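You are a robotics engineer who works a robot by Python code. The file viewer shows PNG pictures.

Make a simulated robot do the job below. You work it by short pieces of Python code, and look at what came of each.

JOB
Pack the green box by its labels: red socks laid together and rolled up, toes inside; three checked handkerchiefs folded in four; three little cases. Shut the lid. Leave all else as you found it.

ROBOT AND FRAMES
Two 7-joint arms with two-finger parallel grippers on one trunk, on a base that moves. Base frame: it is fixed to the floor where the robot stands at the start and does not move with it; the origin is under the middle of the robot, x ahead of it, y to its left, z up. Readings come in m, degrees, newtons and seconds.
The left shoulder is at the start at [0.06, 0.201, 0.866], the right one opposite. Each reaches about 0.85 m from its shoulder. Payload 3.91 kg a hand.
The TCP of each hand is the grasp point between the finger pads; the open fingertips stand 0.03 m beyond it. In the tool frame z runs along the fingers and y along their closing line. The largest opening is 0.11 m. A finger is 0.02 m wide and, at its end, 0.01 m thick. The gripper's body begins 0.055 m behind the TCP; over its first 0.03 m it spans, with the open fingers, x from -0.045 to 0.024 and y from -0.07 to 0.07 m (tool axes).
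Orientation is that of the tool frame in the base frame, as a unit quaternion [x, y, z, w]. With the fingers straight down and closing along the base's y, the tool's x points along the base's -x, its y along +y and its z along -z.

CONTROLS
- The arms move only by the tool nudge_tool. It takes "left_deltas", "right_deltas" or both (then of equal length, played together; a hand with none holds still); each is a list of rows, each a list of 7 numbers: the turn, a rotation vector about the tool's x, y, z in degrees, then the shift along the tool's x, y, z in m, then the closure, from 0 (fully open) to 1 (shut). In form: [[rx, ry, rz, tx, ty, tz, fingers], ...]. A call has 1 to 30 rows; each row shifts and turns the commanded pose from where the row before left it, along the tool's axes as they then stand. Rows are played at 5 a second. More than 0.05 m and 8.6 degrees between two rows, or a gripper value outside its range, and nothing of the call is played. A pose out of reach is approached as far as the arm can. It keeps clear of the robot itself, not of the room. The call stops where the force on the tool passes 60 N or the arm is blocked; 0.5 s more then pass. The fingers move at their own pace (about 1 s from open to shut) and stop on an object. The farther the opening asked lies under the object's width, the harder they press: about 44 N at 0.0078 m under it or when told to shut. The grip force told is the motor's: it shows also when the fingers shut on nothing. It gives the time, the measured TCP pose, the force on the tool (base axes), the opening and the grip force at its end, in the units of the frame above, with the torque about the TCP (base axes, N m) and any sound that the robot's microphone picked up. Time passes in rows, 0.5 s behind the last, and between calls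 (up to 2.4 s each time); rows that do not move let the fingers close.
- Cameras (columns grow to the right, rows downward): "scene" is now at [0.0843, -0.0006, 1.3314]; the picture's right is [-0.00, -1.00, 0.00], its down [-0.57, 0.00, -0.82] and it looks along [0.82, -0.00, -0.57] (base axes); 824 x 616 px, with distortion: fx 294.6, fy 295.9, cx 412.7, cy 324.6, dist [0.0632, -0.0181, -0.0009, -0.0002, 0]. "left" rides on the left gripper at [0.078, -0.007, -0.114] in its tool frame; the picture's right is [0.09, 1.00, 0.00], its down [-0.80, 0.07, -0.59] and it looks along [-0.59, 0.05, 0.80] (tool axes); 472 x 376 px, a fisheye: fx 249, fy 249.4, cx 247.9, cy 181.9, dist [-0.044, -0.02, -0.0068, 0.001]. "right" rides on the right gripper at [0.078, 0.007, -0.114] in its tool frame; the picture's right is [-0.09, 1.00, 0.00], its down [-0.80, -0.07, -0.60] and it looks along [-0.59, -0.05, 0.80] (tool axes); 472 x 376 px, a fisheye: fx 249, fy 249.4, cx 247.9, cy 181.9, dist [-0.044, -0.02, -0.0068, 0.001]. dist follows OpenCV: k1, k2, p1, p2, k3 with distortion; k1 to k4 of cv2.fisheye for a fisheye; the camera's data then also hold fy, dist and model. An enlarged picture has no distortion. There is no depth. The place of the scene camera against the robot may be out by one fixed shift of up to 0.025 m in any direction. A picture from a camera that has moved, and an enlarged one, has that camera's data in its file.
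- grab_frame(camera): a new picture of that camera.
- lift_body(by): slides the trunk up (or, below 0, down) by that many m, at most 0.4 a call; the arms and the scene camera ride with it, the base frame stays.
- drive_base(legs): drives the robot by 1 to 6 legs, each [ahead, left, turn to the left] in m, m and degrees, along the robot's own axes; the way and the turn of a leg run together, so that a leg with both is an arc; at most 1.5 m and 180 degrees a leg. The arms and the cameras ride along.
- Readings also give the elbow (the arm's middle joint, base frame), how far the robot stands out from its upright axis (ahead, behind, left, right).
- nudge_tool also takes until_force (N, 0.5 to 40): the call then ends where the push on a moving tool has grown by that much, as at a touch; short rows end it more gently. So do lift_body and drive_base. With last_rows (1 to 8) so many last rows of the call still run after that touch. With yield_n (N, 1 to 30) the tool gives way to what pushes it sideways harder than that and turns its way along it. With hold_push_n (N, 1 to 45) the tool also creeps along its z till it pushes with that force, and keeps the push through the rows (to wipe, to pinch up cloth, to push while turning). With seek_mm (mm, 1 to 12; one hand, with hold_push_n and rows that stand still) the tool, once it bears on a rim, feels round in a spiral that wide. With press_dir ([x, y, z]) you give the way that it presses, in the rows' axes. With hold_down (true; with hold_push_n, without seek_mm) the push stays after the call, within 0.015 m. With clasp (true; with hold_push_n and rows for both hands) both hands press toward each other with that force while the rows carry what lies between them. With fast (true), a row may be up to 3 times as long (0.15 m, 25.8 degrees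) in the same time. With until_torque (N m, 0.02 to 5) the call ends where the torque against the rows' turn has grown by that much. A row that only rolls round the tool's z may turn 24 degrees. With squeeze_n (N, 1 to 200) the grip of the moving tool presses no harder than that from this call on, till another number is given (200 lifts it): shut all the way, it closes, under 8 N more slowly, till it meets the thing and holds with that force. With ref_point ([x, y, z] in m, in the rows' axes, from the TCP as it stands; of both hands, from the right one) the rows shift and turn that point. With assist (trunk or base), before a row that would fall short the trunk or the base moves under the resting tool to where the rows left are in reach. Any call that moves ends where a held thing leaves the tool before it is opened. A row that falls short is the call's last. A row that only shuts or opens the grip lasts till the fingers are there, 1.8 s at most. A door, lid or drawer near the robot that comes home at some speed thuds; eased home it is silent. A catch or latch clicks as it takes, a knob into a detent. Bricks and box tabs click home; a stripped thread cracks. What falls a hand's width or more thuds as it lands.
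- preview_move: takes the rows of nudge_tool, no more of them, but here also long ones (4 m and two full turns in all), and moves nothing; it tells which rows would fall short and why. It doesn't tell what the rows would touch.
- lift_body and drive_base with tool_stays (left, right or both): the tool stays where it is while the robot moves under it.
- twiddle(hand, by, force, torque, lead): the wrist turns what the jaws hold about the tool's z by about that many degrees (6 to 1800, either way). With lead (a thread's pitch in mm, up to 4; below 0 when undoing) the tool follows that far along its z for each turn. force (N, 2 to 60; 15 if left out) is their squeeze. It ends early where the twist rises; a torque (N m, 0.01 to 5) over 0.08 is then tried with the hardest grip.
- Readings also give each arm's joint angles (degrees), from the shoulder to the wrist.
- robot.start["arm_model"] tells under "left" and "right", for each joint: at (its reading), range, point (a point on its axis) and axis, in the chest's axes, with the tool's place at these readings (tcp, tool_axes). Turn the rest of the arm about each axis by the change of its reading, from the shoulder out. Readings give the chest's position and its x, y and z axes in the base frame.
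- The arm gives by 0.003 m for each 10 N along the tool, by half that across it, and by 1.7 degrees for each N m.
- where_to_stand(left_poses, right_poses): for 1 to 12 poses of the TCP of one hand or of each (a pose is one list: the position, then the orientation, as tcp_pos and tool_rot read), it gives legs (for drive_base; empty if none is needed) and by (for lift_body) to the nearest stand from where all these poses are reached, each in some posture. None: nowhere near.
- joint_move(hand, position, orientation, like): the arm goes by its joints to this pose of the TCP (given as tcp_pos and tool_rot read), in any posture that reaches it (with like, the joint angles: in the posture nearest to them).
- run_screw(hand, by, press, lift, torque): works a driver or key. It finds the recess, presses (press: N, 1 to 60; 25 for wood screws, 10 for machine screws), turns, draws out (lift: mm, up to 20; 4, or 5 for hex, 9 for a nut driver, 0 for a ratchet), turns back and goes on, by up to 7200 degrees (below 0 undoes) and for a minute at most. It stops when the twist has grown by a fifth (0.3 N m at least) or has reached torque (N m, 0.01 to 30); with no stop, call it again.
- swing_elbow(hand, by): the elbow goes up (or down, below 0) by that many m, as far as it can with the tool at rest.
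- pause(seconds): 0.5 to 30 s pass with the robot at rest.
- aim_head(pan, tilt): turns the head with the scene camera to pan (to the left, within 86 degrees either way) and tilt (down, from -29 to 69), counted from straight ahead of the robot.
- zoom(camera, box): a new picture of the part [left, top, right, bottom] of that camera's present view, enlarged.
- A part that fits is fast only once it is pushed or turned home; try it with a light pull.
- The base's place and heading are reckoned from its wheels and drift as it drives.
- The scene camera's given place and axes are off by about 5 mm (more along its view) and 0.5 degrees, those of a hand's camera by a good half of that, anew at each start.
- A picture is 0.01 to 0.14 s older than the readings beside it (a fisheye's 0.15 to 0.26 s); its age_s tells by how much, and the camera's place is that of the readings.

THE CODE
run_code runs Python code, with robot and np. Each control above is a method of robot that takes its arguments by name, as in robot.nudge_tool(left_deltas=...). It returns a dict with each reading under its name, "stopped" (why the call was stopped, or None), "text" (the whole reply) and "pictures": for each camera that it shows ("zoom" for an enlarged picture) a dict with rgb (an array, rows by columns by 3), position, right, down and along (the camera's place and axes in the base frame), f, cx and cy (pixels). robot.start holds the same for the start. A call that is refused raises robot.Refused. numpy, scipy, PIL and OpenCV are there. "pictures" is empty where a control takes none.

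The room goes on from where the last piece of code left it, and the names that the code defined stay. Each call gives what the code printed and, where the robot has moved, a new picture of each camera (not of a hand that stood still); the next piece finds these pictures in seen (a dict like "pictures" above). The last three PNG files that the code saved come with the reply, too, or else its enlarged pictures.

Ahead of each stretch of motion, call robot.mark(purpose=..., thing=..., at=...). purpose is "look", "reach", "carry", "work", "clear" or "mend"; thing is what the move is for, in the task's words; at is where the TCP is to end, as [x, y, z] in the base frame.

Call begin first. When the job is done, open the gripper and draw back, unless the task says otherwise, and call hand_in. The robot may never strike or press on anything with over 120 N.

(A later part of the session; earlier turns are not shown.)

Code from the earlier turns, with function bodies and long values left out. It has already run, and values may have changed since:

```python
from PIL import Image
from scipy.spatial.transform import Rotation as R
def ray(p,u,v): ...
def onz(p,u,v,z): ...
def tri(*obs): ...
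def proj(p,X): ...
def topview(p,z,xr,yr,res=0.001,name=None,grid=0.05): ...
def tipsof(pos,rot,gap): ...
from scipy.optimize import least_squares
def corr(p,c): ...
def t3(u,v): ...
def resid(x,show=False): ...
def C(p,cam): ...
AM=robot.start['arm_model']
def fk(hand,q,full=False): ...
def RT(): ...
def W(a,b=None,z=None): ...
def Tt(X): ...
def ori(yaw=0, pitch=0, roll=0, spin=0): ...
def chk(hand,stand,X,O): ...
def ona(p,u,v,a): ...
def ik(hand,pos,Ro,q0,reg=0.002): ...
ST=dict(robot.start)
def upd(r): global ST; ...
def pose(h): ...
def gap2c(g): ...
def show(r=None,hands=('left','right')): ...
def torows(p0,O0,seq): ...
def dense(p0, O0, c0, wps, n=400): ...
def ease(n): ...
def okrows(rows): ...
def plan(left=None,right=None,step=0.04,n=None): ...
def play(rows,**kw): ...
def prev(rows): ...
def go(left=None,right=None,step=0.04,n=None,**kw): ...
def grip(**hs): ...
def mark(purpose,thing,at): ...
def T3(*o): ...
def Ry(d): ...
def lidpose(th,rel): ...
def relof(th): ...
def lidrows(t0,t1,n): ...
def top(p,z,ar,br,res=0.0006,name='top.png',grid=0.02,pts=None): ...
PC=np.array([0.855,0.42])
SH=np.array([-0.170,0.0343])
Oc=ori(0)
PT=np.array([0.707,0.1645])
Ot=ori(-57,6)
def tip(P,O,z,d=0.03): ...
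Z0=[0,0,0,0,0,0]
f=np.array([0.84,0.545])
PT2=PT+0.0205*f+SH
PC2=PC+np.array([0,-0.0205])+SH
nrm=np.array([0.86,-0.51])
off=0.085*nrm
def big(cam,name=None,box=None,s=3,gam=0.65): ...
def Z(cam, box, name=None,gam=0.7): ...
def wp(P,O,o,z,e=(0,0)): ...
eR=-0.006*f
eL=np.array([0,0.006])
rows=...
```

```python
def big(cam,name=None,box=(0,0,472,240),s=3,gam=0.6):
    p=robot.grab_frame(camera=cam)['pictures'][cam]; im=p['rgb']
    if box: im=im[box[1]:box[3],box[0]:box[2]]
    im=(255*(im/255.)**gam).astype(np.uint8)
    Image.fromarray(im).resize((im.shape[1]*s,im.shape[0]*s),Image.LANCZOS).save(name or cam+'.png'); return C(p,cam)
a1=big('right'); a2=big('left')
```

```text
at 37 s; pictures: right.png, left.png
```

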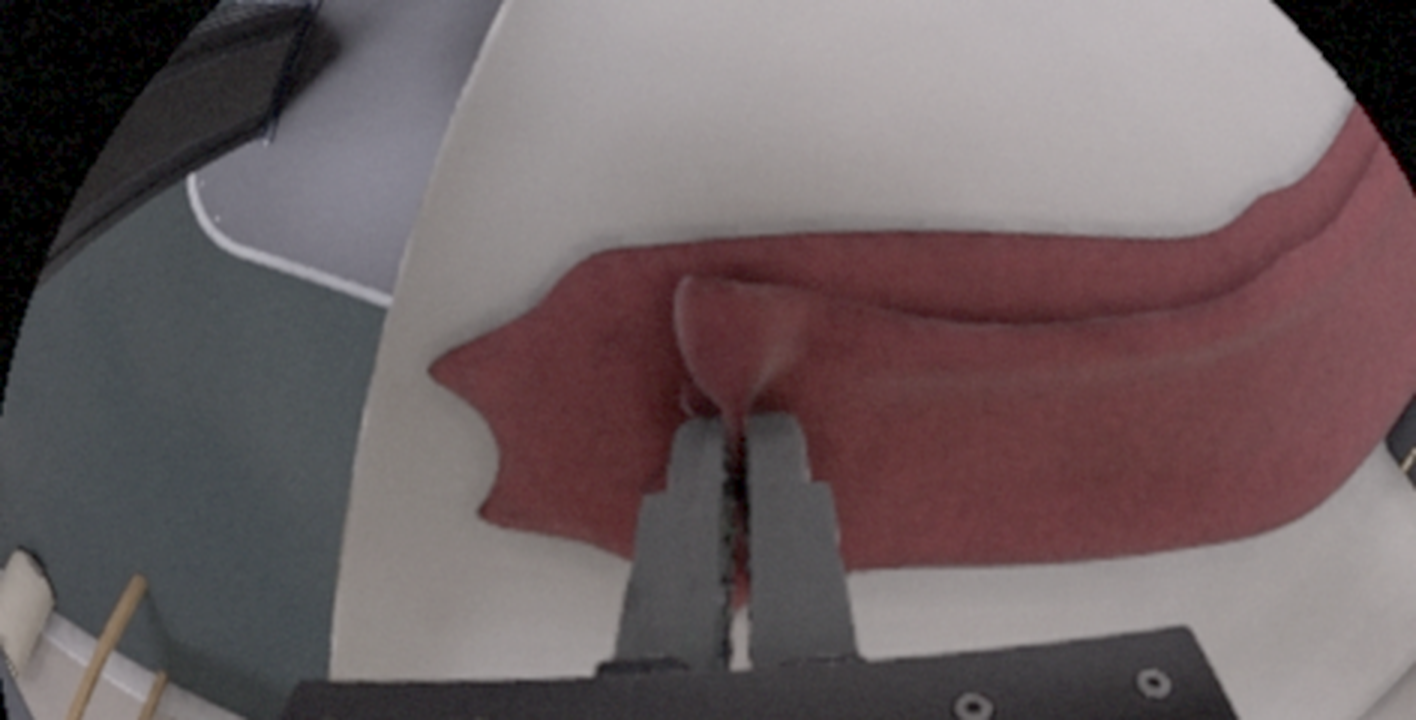

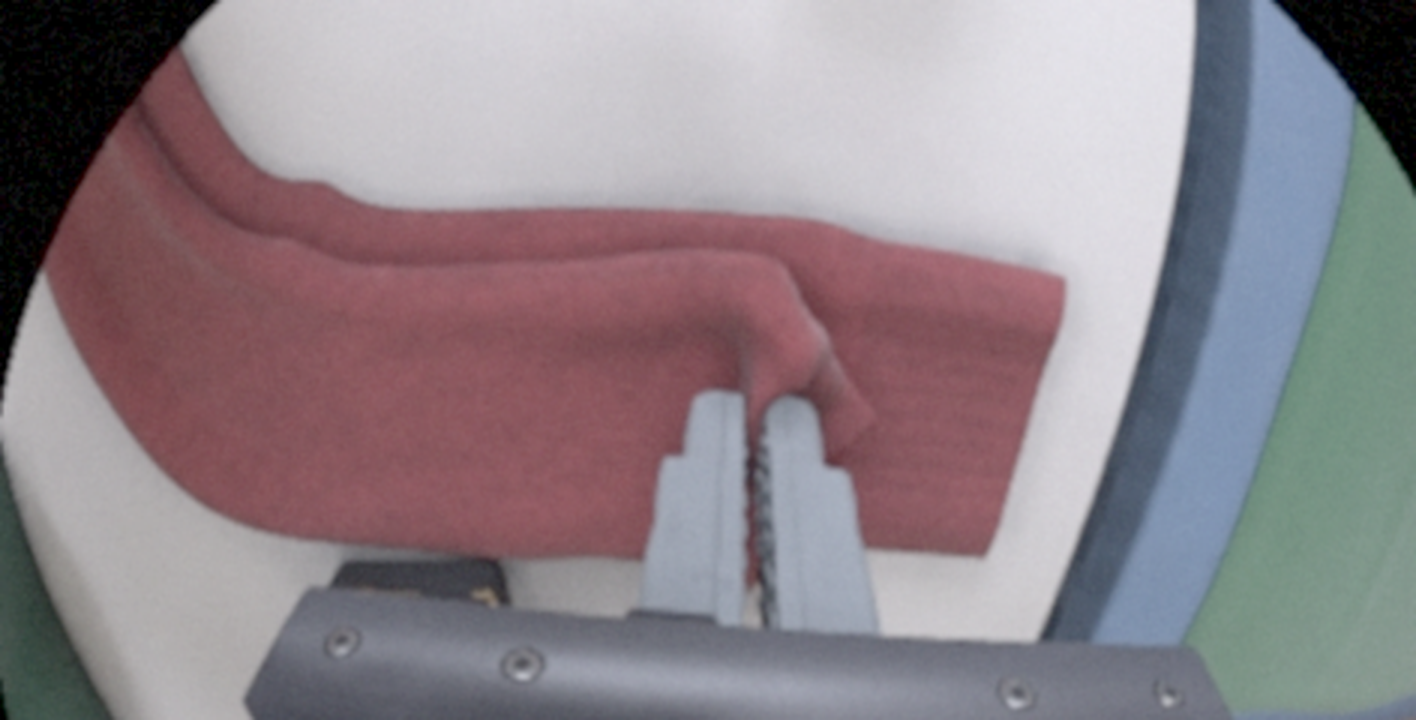

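```python
ub=np.array([0,1.])
mark('carry','far red sock',tip(PT2+0.012*f,Ot,0.809))
rows=plan(right=[(tip(PT2-0.004*f,Ot,0.838),Ot,1),(tip(PT2+0.004*f,Ot,0.822),Ot,1),(tip(PT2+0.016*f,Ot,0.809),Ot,1)],
          left=[(tip(PC2+0.004*ub,Oc,0.838),Oc,1),(tip(PC2-0.004*ub,Oc,0.822),Oc,1),(tip(PC2-0.016*ub,Oc,0.809),Oc,1)],n=8)
r=play(rows)
a1=Z('right',[130,40,370,240],'h1.png',0.6); a2=Z('left',[130,40,370,240],'h2.png',0.6)
```

```text
left p [0.6855 0.4182 0.8398] z [-0. -0. -1.] y [-0.  1. -0.] F [0.1 0.6 2.3] gap 0.0035 gf 17.9 q [ 10.  52. -11.  94. -21.  31.   1.]
right p [0.5657 0.2215 0.8385] z [ 0.06 -0.09 -0.99] y [ 0.84  0.54 -0.  ] F [-0.5  0.1  0.7] gap 0.0035 gf 14.5 q [-65.  78. -27.  92.  17.  33.  96.]
  | left joints allow a turn about the tool's z of: [200.0, -220.0] | right joints allow a turn about the tool's z of: [100.0, -330.0]
at 40 s; pictures: scene, right, left, h1.png, h2.png
```

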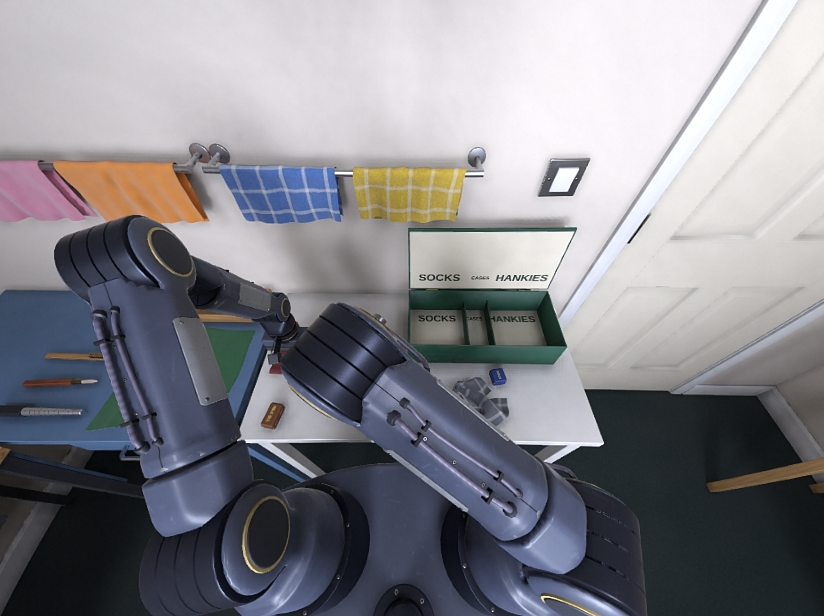

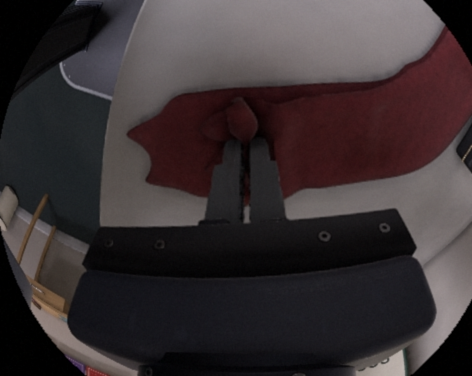

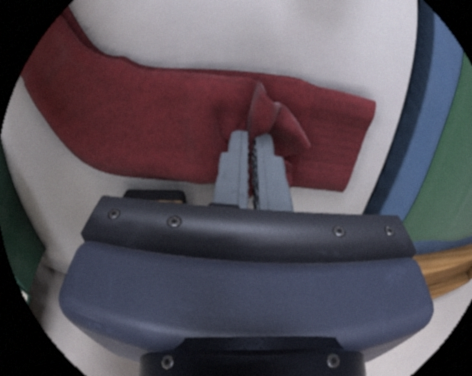

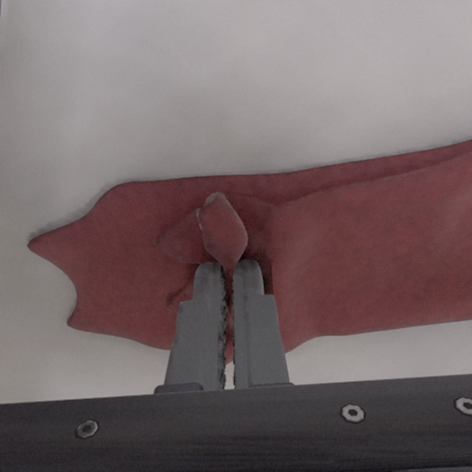

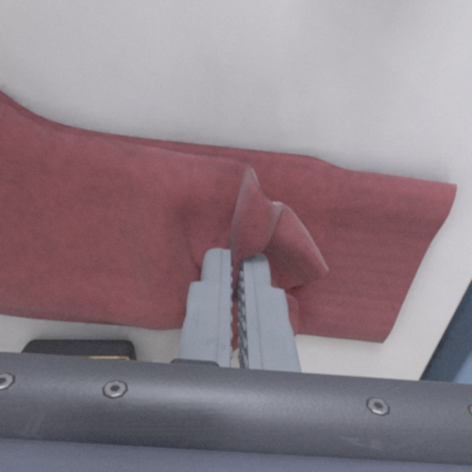

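```python
def seqrows(h,seq):
    p,O=pose(h); return torows(p,O,seq)
gs=[0.0,0.0,0.014,0.024,0.034,0.044,0.048]; ds=[0.009,0.002,-0.003,-0.008,-0.013,-0.018,-0.021]
rows={'right':seqrows('right',[(tip(PT2+d*f,Ot,0.8085),Ot,gap2c(gg)) for d,gg in zip(ds,gs)]),
      'left':seqrows('left',[(tip(PC2-d*ub,Oc,0.8098),Oc,gap2c(gg)) for d,gg in zip(ds,gs)])}
for h,P,O,u in(('right',PT2,Ot,f),('left',PC2,Oc,-ub)):
    rows[h]+=[Z0+[gap2c(0.048)],[0,0,0,0,0,-0.012,gap2c(0.048)],[0,0,0,0,0,-0.018,gap2c(0.048)]]
mark('clear','far red sock',tip(PT2-0.021*f,Ot,0.838))
r=play(rows)
a1=big('right'); a2=big('left')
```

```text
right p [0.533 0.204 0.868] z [ 0.05 -0.09 -0.99] y [ 0.84  0.55 -0.  ] F [0.3 0.3 0. ] gap 0.0476 gf 0.0 q [-69.  71. -27. 101.  17.  31.  96.]
left p [0.6852 0.4549 0.8689] z [ 0.   -0.01 -1.  ] y [-0.    1.   -0.01] F [-0.2  0.2 -0.1] gap 0.0476 gf 0.1 q [ 14.  47.  -9.  92. -20.  35.  -5.]
  | left joints allow a turn about the tool's z of: [190.0, -230.0] | right joints allow a turn about the tool's z of: [110.0, -330.0]
at 42 s; pictures: scene, right, left, right.png, left.png
```

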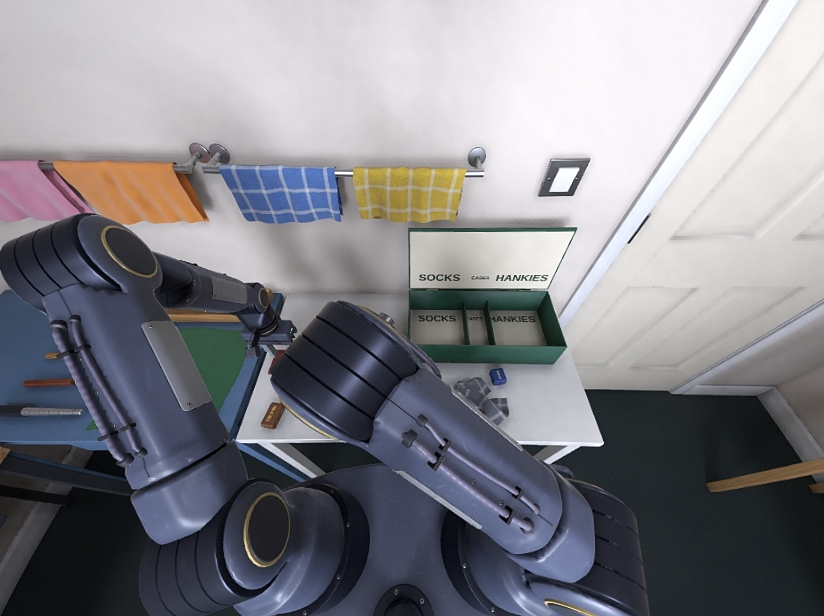

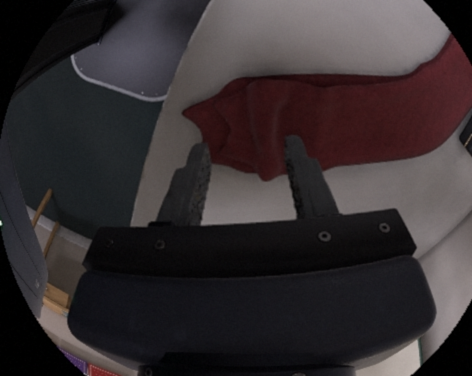

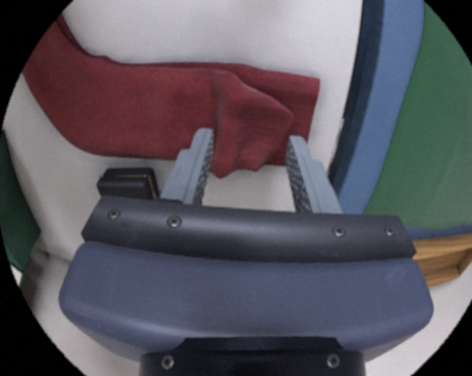

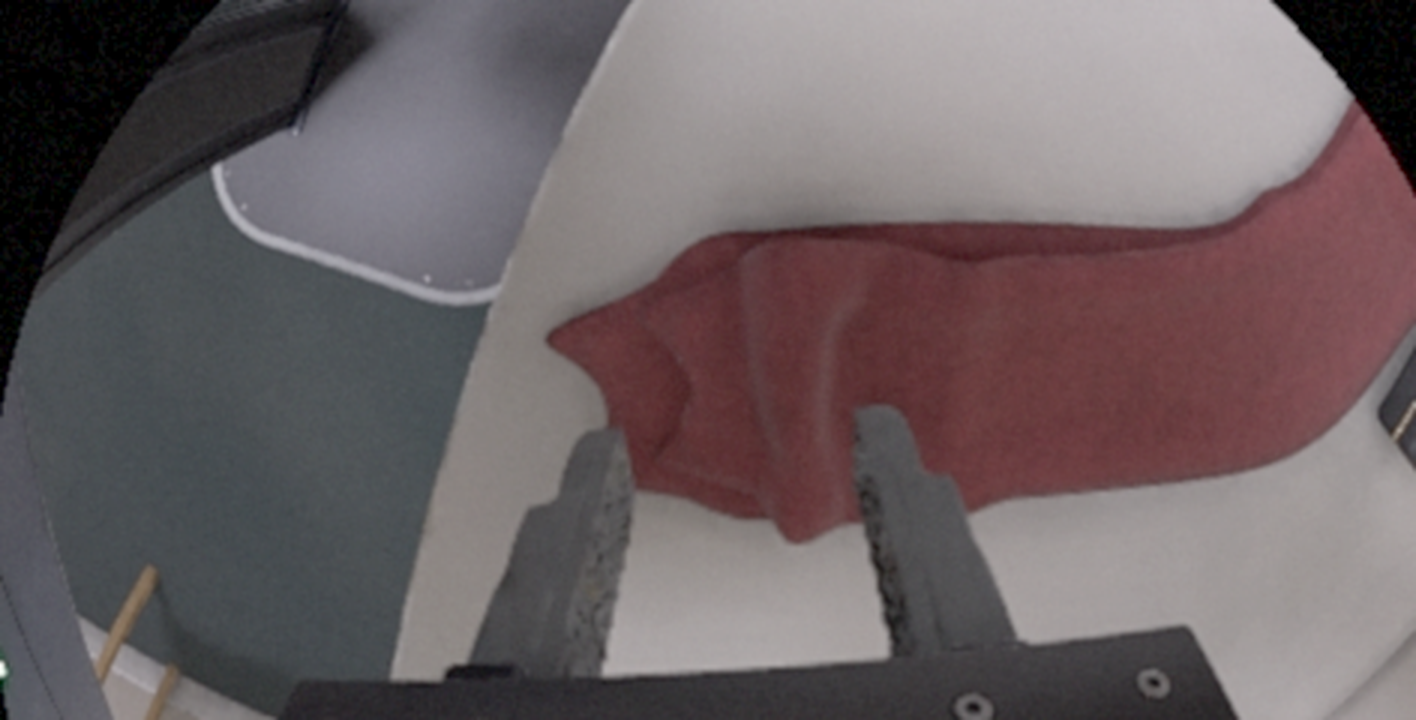

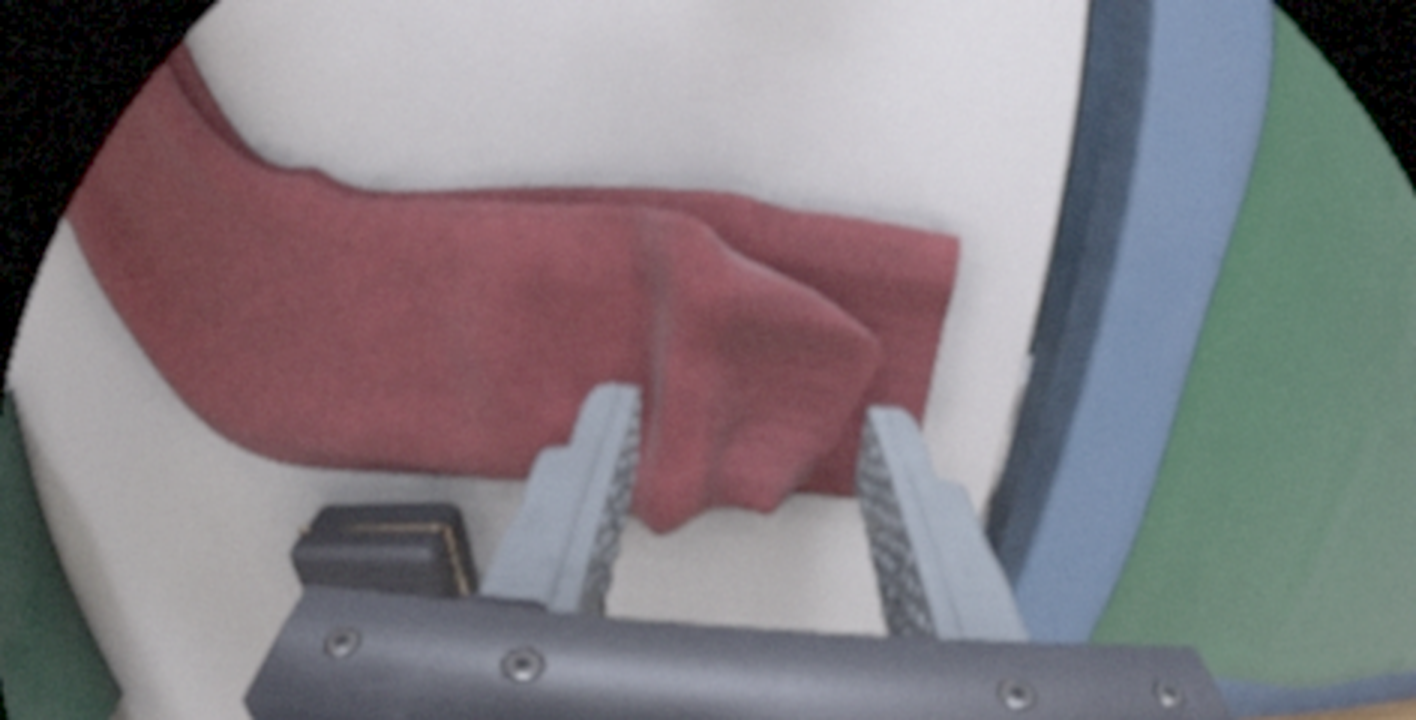

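```python
ZT=0.800
a1=Z('right',[130,30,370,230]); a2=Z('left',[130,30,370,230])
top(a1,0.806,(0.46,0.64),(0.12,0.32),0.0003,'t1.png',0.01)
top(a2,0.806,(0.62,0.76),(0.36,0.54),0.0003,'t2.png',0.01)
def chestT():
    return Tt(ST['chest position']), RT().T@np.array(ST['chest axes']).T
def fkT(h,q):
    c,Rc=chestT(); p,O,pts,ax=fk(h,q,True); return c+Rc@p,Rc@O,pts@Rc.T+c
def ikT(h,p,O,q0,reg=0.002):
    c,Rc=chestT(); return ik(h,Rc.T@(p-c),Rc.T@O,q0,reg)
print(fkT('right',ST['right_joint angles'])[0],pose('right')[0])
def straight(h,S,az,q0):
    # fingertips at S, wrist straight, tool leaning in the vertical plane of azimuth az
    n=np.array([-np.sin(np.radians(az)),np.cos(np.radians(az)),0]); rg=np.array(AM[h]['range'])[:4]
    def fn(x):
        p,O,_=fkT(h,np.r_[x,0,0,0]); return np.r_[p+0.03*O[:,2]-S,0.2*O[:,2]@n]
    s=least_squares(fn,q0,bounds=(rg[:,0]+1,rg[:,1]-1)); p,O,pts=fkT(h,np.r_[s.x,0,0,0])
    return s.x,np.linalg.norm(s.fun),O,pts[3]
for S,az in [([0.54,0.225,0.805],33),([0.54,0.225,0.805],45),([0.54,0.225,0.805],55),([0.56,0.17,0.92],40),([0.56,0.17,0.92],50),([0.60,0.12,0.92],35)]:
    x,e,O,el=straight('right',np.array(S),az,[-60,60,-20,110]); print(S,az,np.round(x),round(e,4),'tilt',round(np.degrees(np.arccos(-O[2,2])),1),'y az',round(np.degrees(np.arctan2(-O[0,1],O[1,1])),1),el)
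```

```text
[0.5323 0.2037 0.8689] [0.533 0.204 0.868]
[0.54, 0.225, 0.805] 33 [-64.  73. -18. 110.] 0.0 tilt 16.7 y az 55.0 [0.4084 0.1394 1.329 ]
[0.54, 0.225, 0.805] 45 [-58.  71. -15. 110.] 0.0 tilt 15.8 y az 51.4 [0.4347 0.1197 1.3313]
[0.54, 0.225, 0.805] 55 [-54.  70. -12. 110.] 0.0 tilt 15.8 y az 48.5 [0.4546 0.103  1.3313]
[0.56, 0.17, 0.92] 40 [-60.  48. -22. 124.] 0.0 tilt 23.5 y az 43.4 [0.3932 0.0299 1.4217]
[0.56, 0.17, 0.92] 50 [-51.  46. -15. 124.] 0.0 tilt 23.7 y az 40.3 [0.4187 0.0015 1.4208]
[0.6, 0.12, 0.92] 35 [-50.  46. -23. 124.] 0.0 tilt 23.5 y az 32.9 [ 0.4214 -0.0051  1.4216]
at 42 s; pictures: t1.png, t2.png
```

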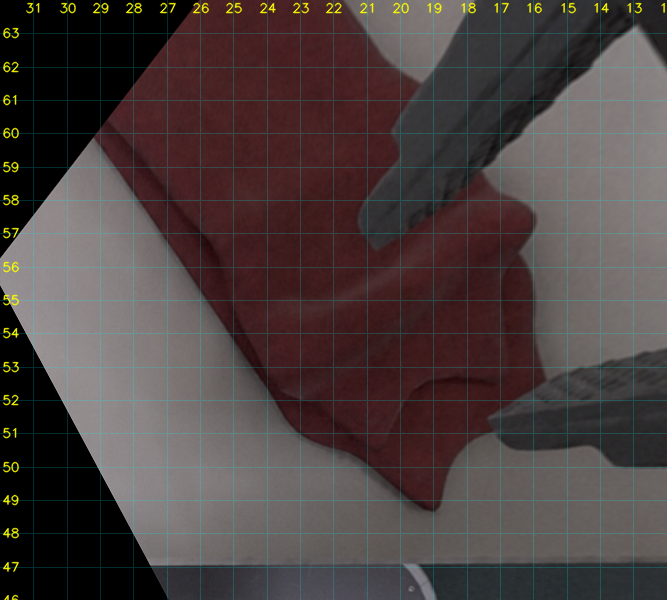

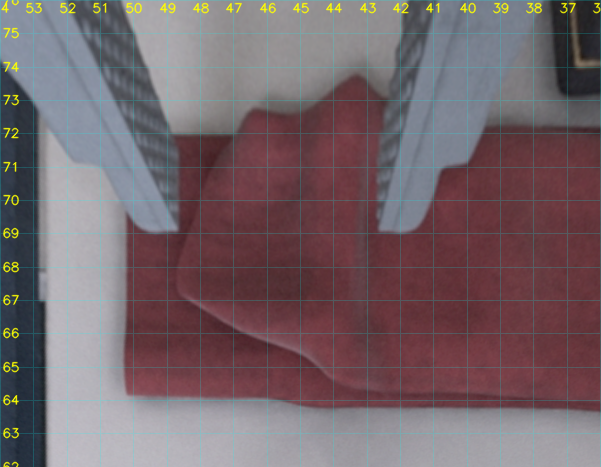

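```python
QT=np.array([0.529,0.1945]); QC=np.array([0.682,0.468])
mark('work','red socks',tip(QT-0.024*f,Ot,0.808))
go(right=[(tip(QT,Ot,0.836),Ot,0.97),(tip(QT,Ot,0.826),Ot,0.97)],left=[(tip(QC,Oc,0.838),Oc,0.97),(tip(QC,Oc,0.828),Oc,0.97)],n=4)
go(right=[(tip(QT,Ot,0.8085),Ot,0.97)],left=[(tip(QC,Oc,0.8085),Oc,0.97)],n=4)
a1=Z('right',[130,40,370,240],'h1.png',0.6); a2=Z('left',[130,40,370,240],'h2.png',0.6)
```

```text
left p [0.6816 0.4674 0.8579] z [-0.01  0.   -1.  ] y [-0.  1.  0.] F [-0.1  0.  -0.1] gap 0.0265 gf 0.0 q [ 16.  48. -10.  92. -21.  34.  -6.]
right p [0.5279 0.197  0.8561] z [ 0.06 -0.09 -0.99] y [0.84 0.54 0.  ] F [ 0.2  0.2 -0.2] gap 0.0265 gf 0.0 q [-68.  72. -26. 103.  18.  28.  96.]
  | left joints allow a turn about the tool's z of: [190.0, -230.0] | right joints allow a turn about the tool's z of: [110.0, -330.0]
left p [0.6826 0.4685 0.8389] z [ 0. -0. -1.] y [-0.  1. -0.] F [0.  0.  0.5] gap 0.0 gf 0.1 q [ 17.  51. -10.  91. -21.  32.  -6.]
right p [0.5266 0.1971 0.8378] z [ 0.06 -0.09 -0.99] y [ 0.84  0.55 -0.  ] F [ 0.2 -0.   0.3] gap 0.0 gf 0.2 q [-68.  75. -25. 102.  18.  26.  95.]
  | left joints allow a turn about the tool's z of: [190.0, -230.0] | right joints allow a turn about the tool's z of: [110.0, -330.0]
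at 45 s; pictures: scene, right, left, h1.png, h2.png
```

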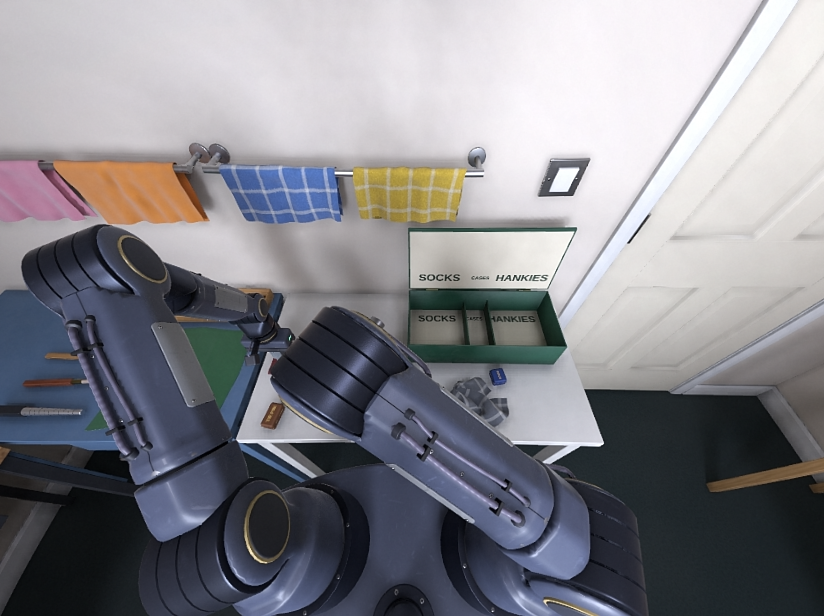

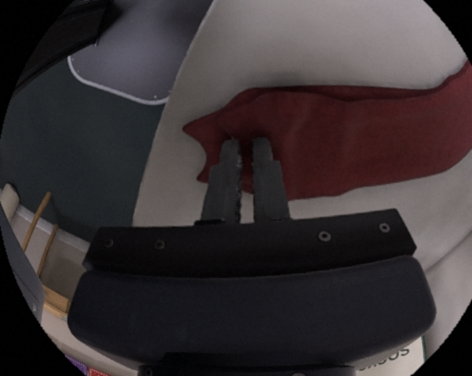

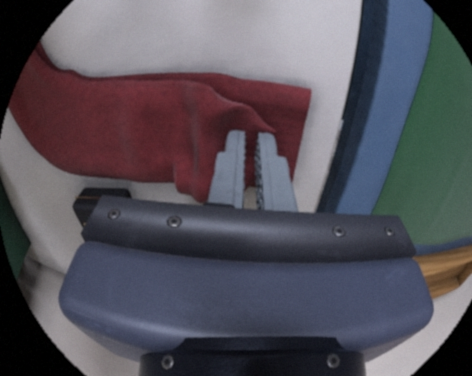

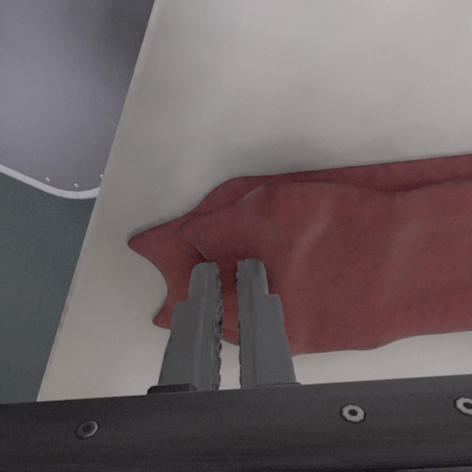

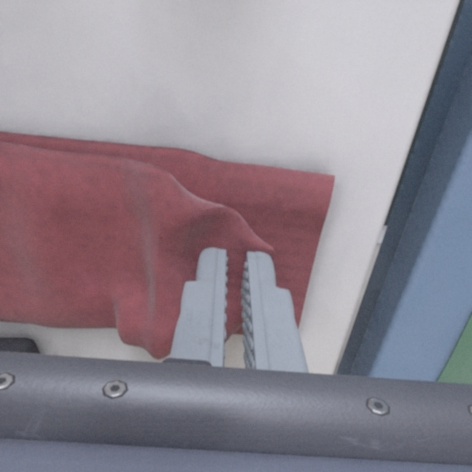

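```python
ds=[0,0.004,0.010,0.016,0.021,0.023]
rows={'right':seqrows('right',[(tip(QT-d*f,Ot,0.8072),Ot,0.97) for d in ds]),
      'left':seqrows('left',[(tip(QC+d*np.array([-0.15,0.9]),Oc,0.8076),Oc,0.97) for d in ds])}
r=play(rows)
a1=Z('right',[130,40,370,240],'h1.png',0.6); a2=Z('left',[130,40,370,240],'h2.png',0.6)
```

```text
right p [0.5086 0.1851 0.8369] z [ 0.06 -0.09 -0.99] y [ 0.84  0.55 -0.  ] F [ 0.1  0.4 -0.1] gap 0.0031 gf 0.1 q [-68.  74. -24. 106.  19.  23.  95.]
left p [0.6785 0.4886 0.8372] z [ 0.  0. -1.] y [-0.  1.  0.] F [-0.  -0.3  0.3] gap 0.0031 gf 0.2 q [ 20.  51.  -9.  90. -21.  33.  -9.]
  | left joints allow a turn about the tool's z of: [190.0, -240.0] | right joints allow a turn about the tool's z of: [110.0, -340.0]
at 47 s; pictures: scene, right, left, h1.png, h2.png
```

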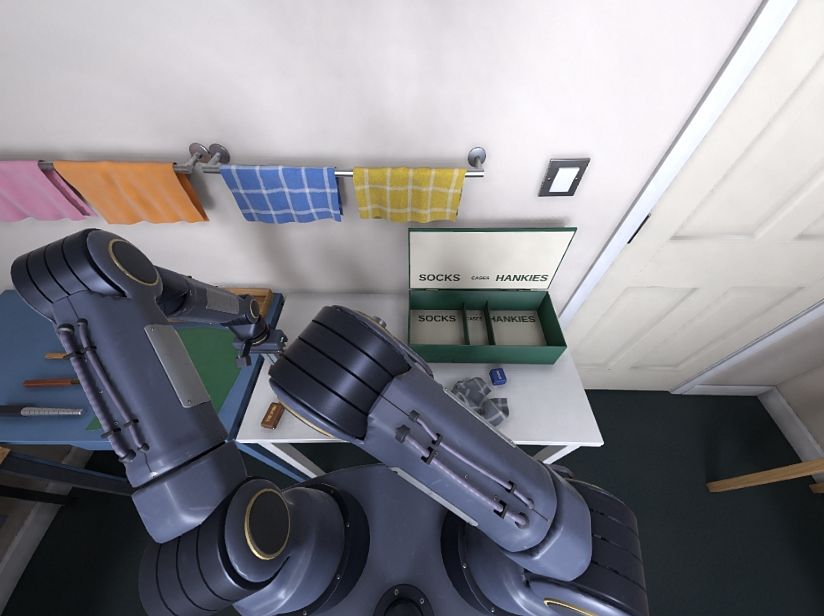

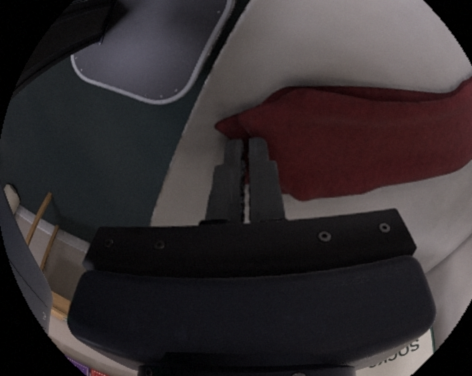

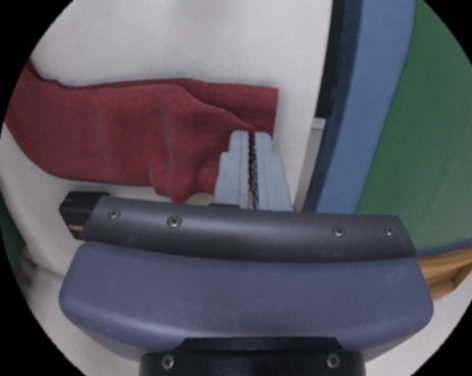

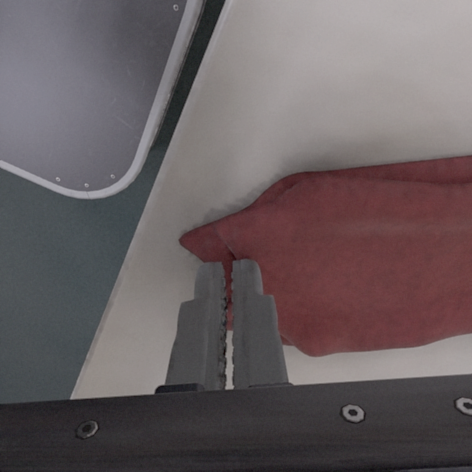

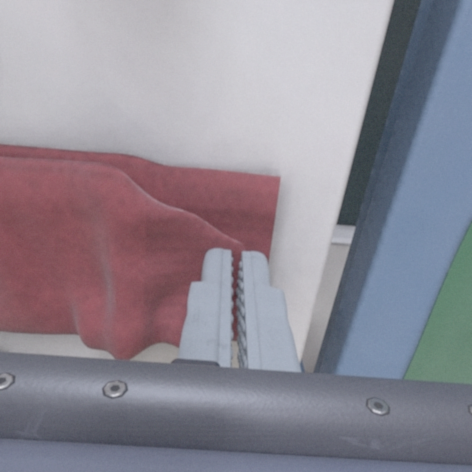

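```python
g=gap2c(0.047)
OL=ori(0,0,-4.5)
mark('reach','red socks',[0.535,0.215,0.93])
go(right=[(tip(QT-0.023*f,Ot,0.83),Ot,0.9),(np.array([0.53,0.205,0.925]),ori(-45,0),g)],
   left=[(tip([0.679,0.487],Oc,0.825),Oc,0.8),(tip([0.668,0.469],OL,0.845),OL,g)],step=0.025)
a1=Z('right',[150,20,400,200]); a2=Z('left',[130,30,370,230])
top(a1,0.806,(0.46,0.66),(0.12,0.34),0.0003,'t1.png',0.01)
top(a2,0.806,(0.62,0.76),(0.36,0.54),0.0003,'t2.png',0.01)
```

```text
left p [0.6681 0.4715 0.8756] z [-0.   -0.08 -1.  ] y [-0.    1.   -0.08] F [ 0.1 -0.  -0.3] gap 0.0476 gf 0.0 q [ 21.  44.  -5.  93. -18.  37. -12.]
right p [0.5296 0.2041 0.9253] z [ 0. -0. -1.] y [ 0.71  0.71 -0.  ] F [ 0.1  0.2 -0.2] gap 0.0472 gf 0.0 q [-65.  60. -23. 104.  13.  35.  84.]
  | left joints allow a turn about the tool's z of: [190.0, -240.0] | right joints allow a turn about the tool's z of: [120.0, -320.0]
at 49 s; pictures: scene, right, left, t1.png, t2.png
```

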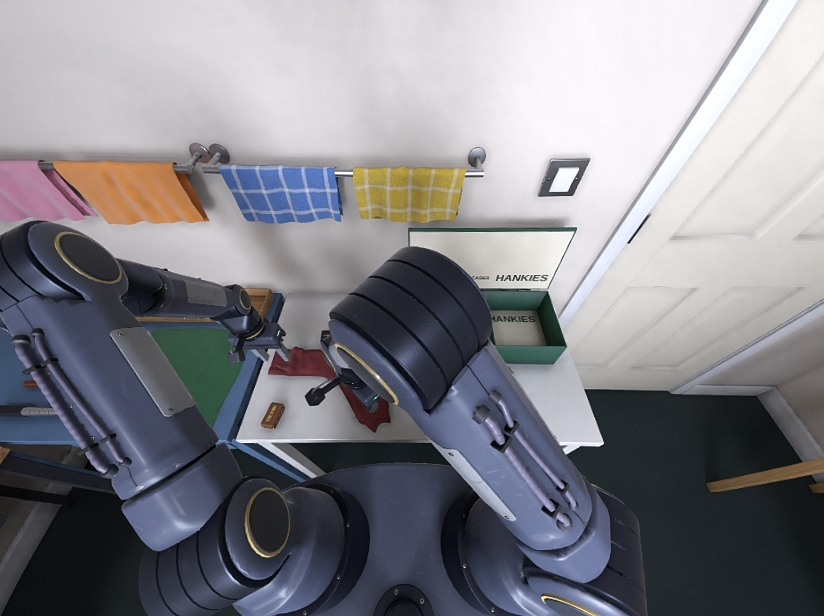

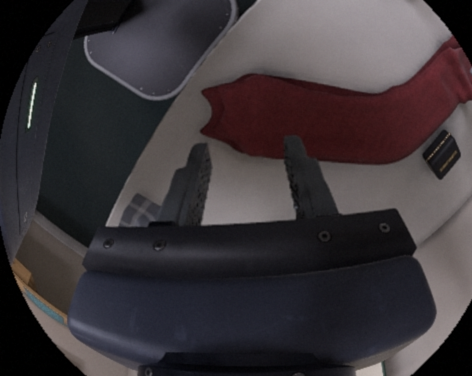

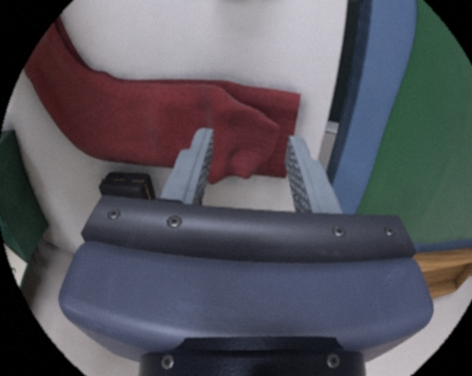

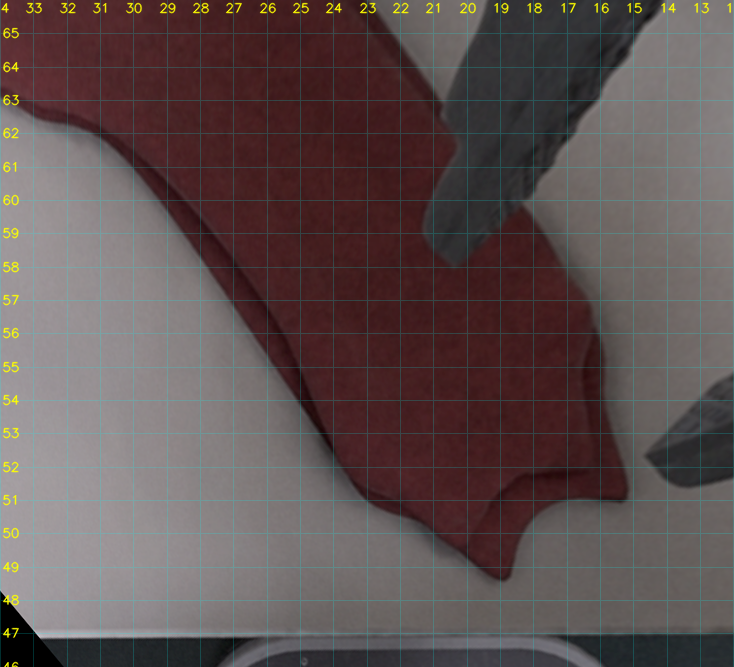

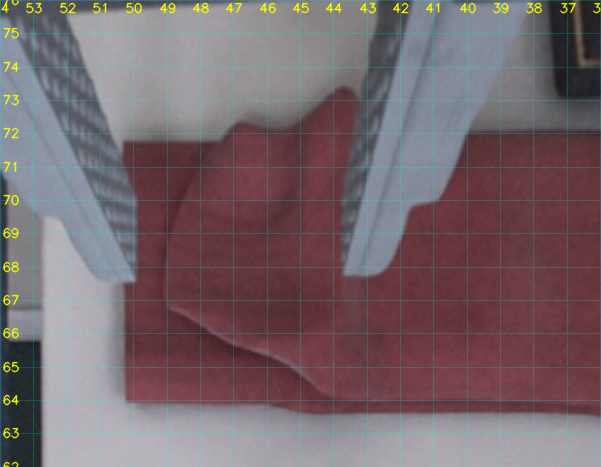

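```python
nn=np.array([-0.545,0.84]); E=np.array([0.515,0.234])
for yaw in (33,28,24):
  for pit in (0,5):
    OR=ori(yaw,pit,-7)
    for z in (0.80,0.89):
        P=tip(E-0.021*nn,OR,z)
        q,e=ikT('right',P,OR,[-62,68,-22,104,-150,-30,-160],0.004); print(yaw,pit,z,np.round(q),round(e,4),fkT('right',q)[2][3])
```

```text
33 0 0.8 [ -69.   78.  -25.   97. -163.  -29. -171.] 0.0 [0.3816 0.1681 1.3078]
33 0 0.89 [ -75.   66.  -31.  100. -163.  -39. -171.] 0.0036 [0.343  0.137  1.3652]
33 5 0.8 [ -71.   77.  -25.  101. -162.  -21. -170.] 0.0 [0.3713 0.169  1.3128]
33 5 0.89 [ -77.   65.  -31.  104. -163.  -32. -171.] 0.0 [0.3343 0.1325 1.3724]
28 0 0.8 [ -70.   78.  -26.   97. -161.  -30. -167.] 0.0 [0.3803 0.1696 1.3062]
28 0 0.89 [ -75.   66.  -31.   99. -163.  -40. -167.] 0.0 [0.3468 0.1359 1.3651]
28 5 0.8 [ -72.   78.  -26.  101. -160.  -23. -166.] 0.0 [0.3669 0.1722 1.3104]
28 5 0.89 [ -77.   65.  -31.  104. -163.  -33. -166.] 0.0 [0.3336 0.1344 1.3707]
24 0 0.8 [ -70.   79.  -26.   96. -160.  -31. -164.] 0.0 [0.3789 0.1711 1.3048]
24 0 0.89 [ -74.   67.  -31.   99. -163.  -41. -163.] 0.0 [0.3482 0.136  1.3645]
24 5 0.8 [ -73.   78.  -27.  100. -158.  -24. -164.] 0.0 [0.3637 0.1747 1.3084]
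24 5 0.89 [ -77.   66.  -31.  103. -163.  -34. -162.] 0.0 [0.333  0.136  1.3693]
at 49 s; pictures: none, as the robot has not moved
```

```python
OR=ori(23,2,-6); yv=OR[:2,1]/np.linalg.norm(OR[:2,1]); CT=E-0.021*yv
P=tip(CT,OR,0.865)
q,e=ikT('right',P,OR,[-70,70,-26,100,-155,-30,-155],0.004); print(np.round(q),e,fkT('right',q)[2][3])
qa=np.array(ST['right_joint angles'])
for u in np.linspace(0,1,7): print(np.round(fkT('right',qa+(q-qa)*u)[0],3),end=' ')
def jmove(h,P,O,like):
    r=upd(robot.joint_move(hand=h,position=[float(v) for v in W(P)],orientation=[float(v) for v in R.from_matrix(RT()@O).as_quat()],like=[float(v) for v in like])); show(r,(h,)); return r
mark('reach','red socks',tip(CT,OR,0.803))
try: r=jmove('right',P,OR,q)
except robot.Refused as ex: print('refused',ex)
```

```text
[ -73.   68.  -28.  101. -163.  -34. -162.] 1.1139437269377665e-05 [0.3563 0.1411 1.356 ]
[0.528 0.204 0.926] [0.59  0.206 0.931] [0.622 0.243 0.944] [0.613 0.286 0.946] [0.574 0.303 0.93 ] [0.534 0.278 0.906] [0.521 0.217 0.895] right p [0.5214 0.2172 0.8955] z [ 0.07 -0.09 -0.99] y [-0.38  0.92 -0.11] F [-0.1  0.3  0.1] gap 0.0472 gf 0.0 q [ -73.   68.  -28.  101. -164.  -34. -161.]
at 54 s; pictures: scene, right
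```

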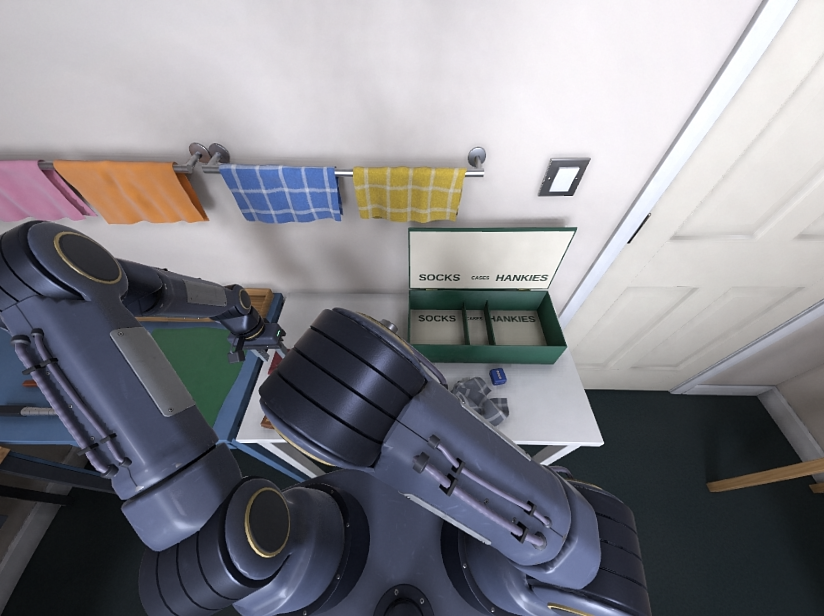

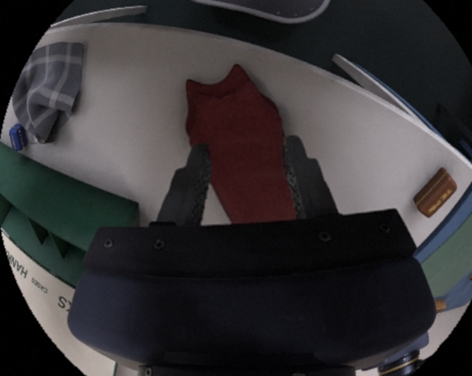

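```python
def spun(O,d): return O@R.from_euler('z',d,degrees=True).as_matrix()
def align(O,z):
    z=z/np.linalg.norm(z); ax=np.cross(O[:,2],z); s=np.linalg.norm(ax)
    return O if s<1e-9 else R.from_rotvec(ax/s*np.arctan2(s,O[:,2]@z)).as_matrix()@O
for S,az in [([0.56,0.17,0.92],40),([0.60,0.12,0.93],35),([0.58,0.14,0.93],25)]:
    S=np.array(S); x,e,Os,el=straight('right',S,az,[-60,60,-20,110])
    O1=spun(align(OR,Os[:,2]),20)
    seq=[(tip(CT,OR,0.804),OR,g),(S-0.03*O1[:,2],O1,1)]+[(S-0.03*O1[:,2],spun(O1,d),1) for d in range(30,631,30)]
    print(S,az,np.round(x),Os[:,2],robot.preview_move(right_deltas=seqrows('right',seq))['text'])
```

```text
[0.56 0.17 0.92] 40 [-60.  48. -22. 124.] [ 0.3058  0.2566 -0.9169] right hand would fall short: row 17, 18, 19, 20, 21, 22, 23 (row 17: joint 2, 6, 7 at its end (1 is at the shoulder); short by 0.001 m and 6.0 degrees; another posture of the arm reaches the last pose; with assist the robot looks for a place from which the rows are in reach)
[0.6  0.12 0.93] 35 [-51.  44. -23. 125.] [ 0.3415  0.2392 -0.9089] right hand would fall short: row 18, 19, 20, 21, 22, 23 (row 18: joint 2, 6, 7 at its end (1 is at the shoulder); short by 0.002 m and 23.0 degrees; another posture of the arm reaches the last pose; with assist the robot looks for a place from which the rows are in reach)
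[0.58 0.14 0.93] 25 [-66.  48. -30. 126.] [ 0.3852  0.1796 -0.9052] right hand would fall short: row 17, 18, 19, 20, 21, 22, 23 (row 17: joint 6, 7 at its end (1 is at the shoulder); short by 0.002 m and 4.0 degrees; another posture of the arm reaches the last pose; with assist the robot looks for a place from which the rows are in reach)
at 54 s; pictures: scene
```

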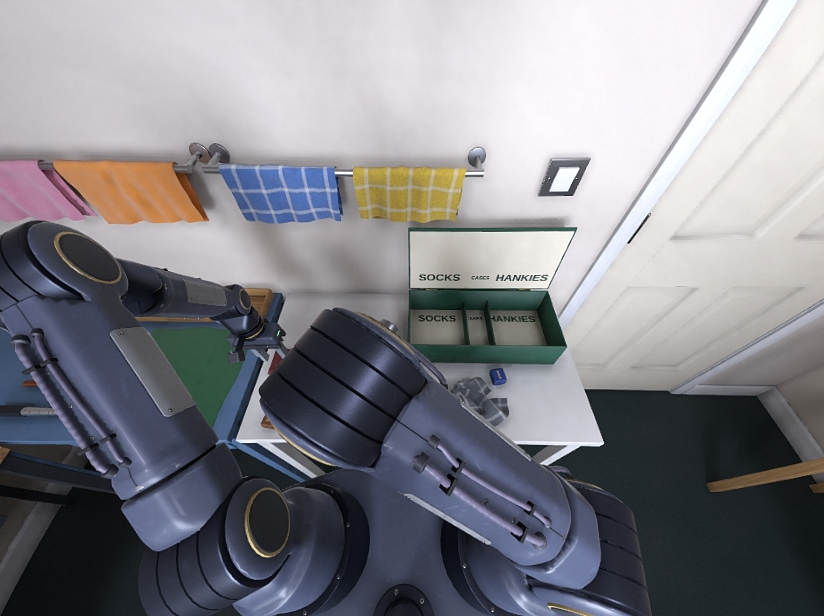

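```python
def solveS(S,w,swing,q0):
    # arm joints that put the fingertips at S with wrist joints w; swing = elbow's b coordinate
    rg=np.array(AM['right']['range'])[:4]
    def fn(x):
        p,O,pts=fkT('right',np.r_[x,w]); return np.r_[p+0.03*O[:,2]-S,0.3*(x[2]-swing)/57]
    s=least_squares(fn,q0,bounds=(rg[:,0]+1,rg[:,1]-1)); return np.r_[s.x,w]
for S,sw in [([0.58,0.14,0.93],-22),([0.58,0.14,0.93],-10)]:
  for rho in (8,14,20):
    S=np.array(S); q4=[-60,50,-22,120]; seq=[]
    ws=[(-150,-rho,-155)]+[(-150+310*u,-rho,-155+320*u) for u in np.linspace(0,1,25)[1:]]
    for w in ws:
        q=solveS(S,np.array(w,float),sw,q4); q4=q[:4]; p,O,_=fkT('right',q); seq.append((p,O,1))
    print(S,sw,rho,robot.preview_move(right_deltas=seqrows('right',seq))['text'])
```

```text
[0.58 0.14 0.93] -22 8 every row is in reach
[0.58 0.14 0.93] -22 14 every row is in reach
[0.58 0.14 0.93] -22 20 every row is in reach
[0.58 0.14 0.93] -10 8 every row is in reach
[0.58 0.14 0.93] -10 14 every row is in reach
[0.58 0.14 0.93] -10 20 every row is in reach
at 54 s; pictures: scene
```

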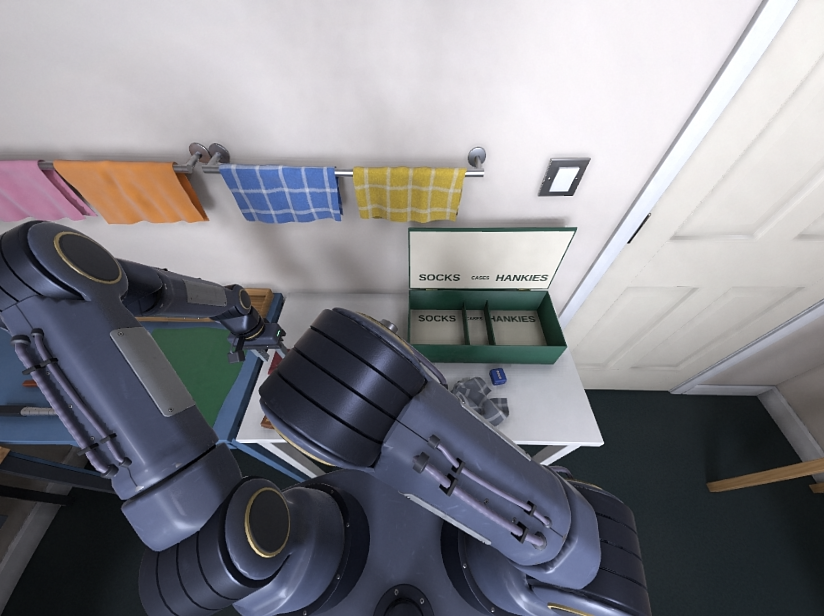

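```python
OL=ori(0,0,-3); CL=np.array([0.667,0.469])
mark('reach','red socks',tip(CT,OR,0.803))
go(right=[(tip(CT,OR,0.812),OR,g)],left=[(tip(CL,OL,0.814),OL,g)],step=0.02)
go(right=[(tip(CT,OR,0.801),OR,g)],left=[(tip(CL,OL,0.803),OL,g)],n=5,until_force=2.5)
a1=Z('right',[130,40,370,240],'h1.png',0.5); a2=Z('left',[130,40,370,240],'h2.png',0.6)
```

```text
left p [0.6671 0.4707 0.8436] z [-0.01 -0.06 -1.  ] y [-0.    1.   -0.06] F [-0.2  0.2  0.4] gap 0.0476 gf 0.0 q [ 21.  49.  -7.  93. -19.  33. -10.]
right p [0.5209 0.2166 0.841 ] z [ 0.08 -0.08 -0.99] y [-0.39  0.92 -0.1 ] F [-0.2  0.3 -0.1] gap 0.0472 gf 0.1 q [ -70.   75.  -25.  100. -163.  -27. -161.]
  | left joints allow a turn about the tool's z of: [190.0, -240.0] | right joints allow a turn about the tool's z of: [140.0, -10.0]
STOPPED: stopped in row 5 (right hand): the force on the tool changed by as much as was asked; the commanded pose now lies on the row's line, as far along as the tool got
left p [0.6668 0.4701 0.8358] z [ 0.   -0.05 -1.  ] y [-0.    1.   -0.05] F [-0.4  0.2  1.6] gap 0.0476 gf 0.1 q [ 21.  50.  -7.  93. -19.  31. -10.]
right p [0.5209 0.2178 0.8344] z [ 0.08 -0.08 -0.99] y [-0.38  0.92 -0.1 ] F [-0.1  0.4  0.8] gap 0.0472 gf 0.0 q [ -70.   76.  -25.  100. -162.  -26. -161.]
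  | left joints allow a turn about the tool's z of: [190.0, -240.0] | right joints allow a turn about the tool's z of: [140.0, -10.0] | stopped in row 5 (right hand): the force on the tool changed by as much as was asked; the commanded pose now lies on the row's line, as far along as the tool got
at 57 s; pictures: scene, right, left, h1.png, h2.png
```

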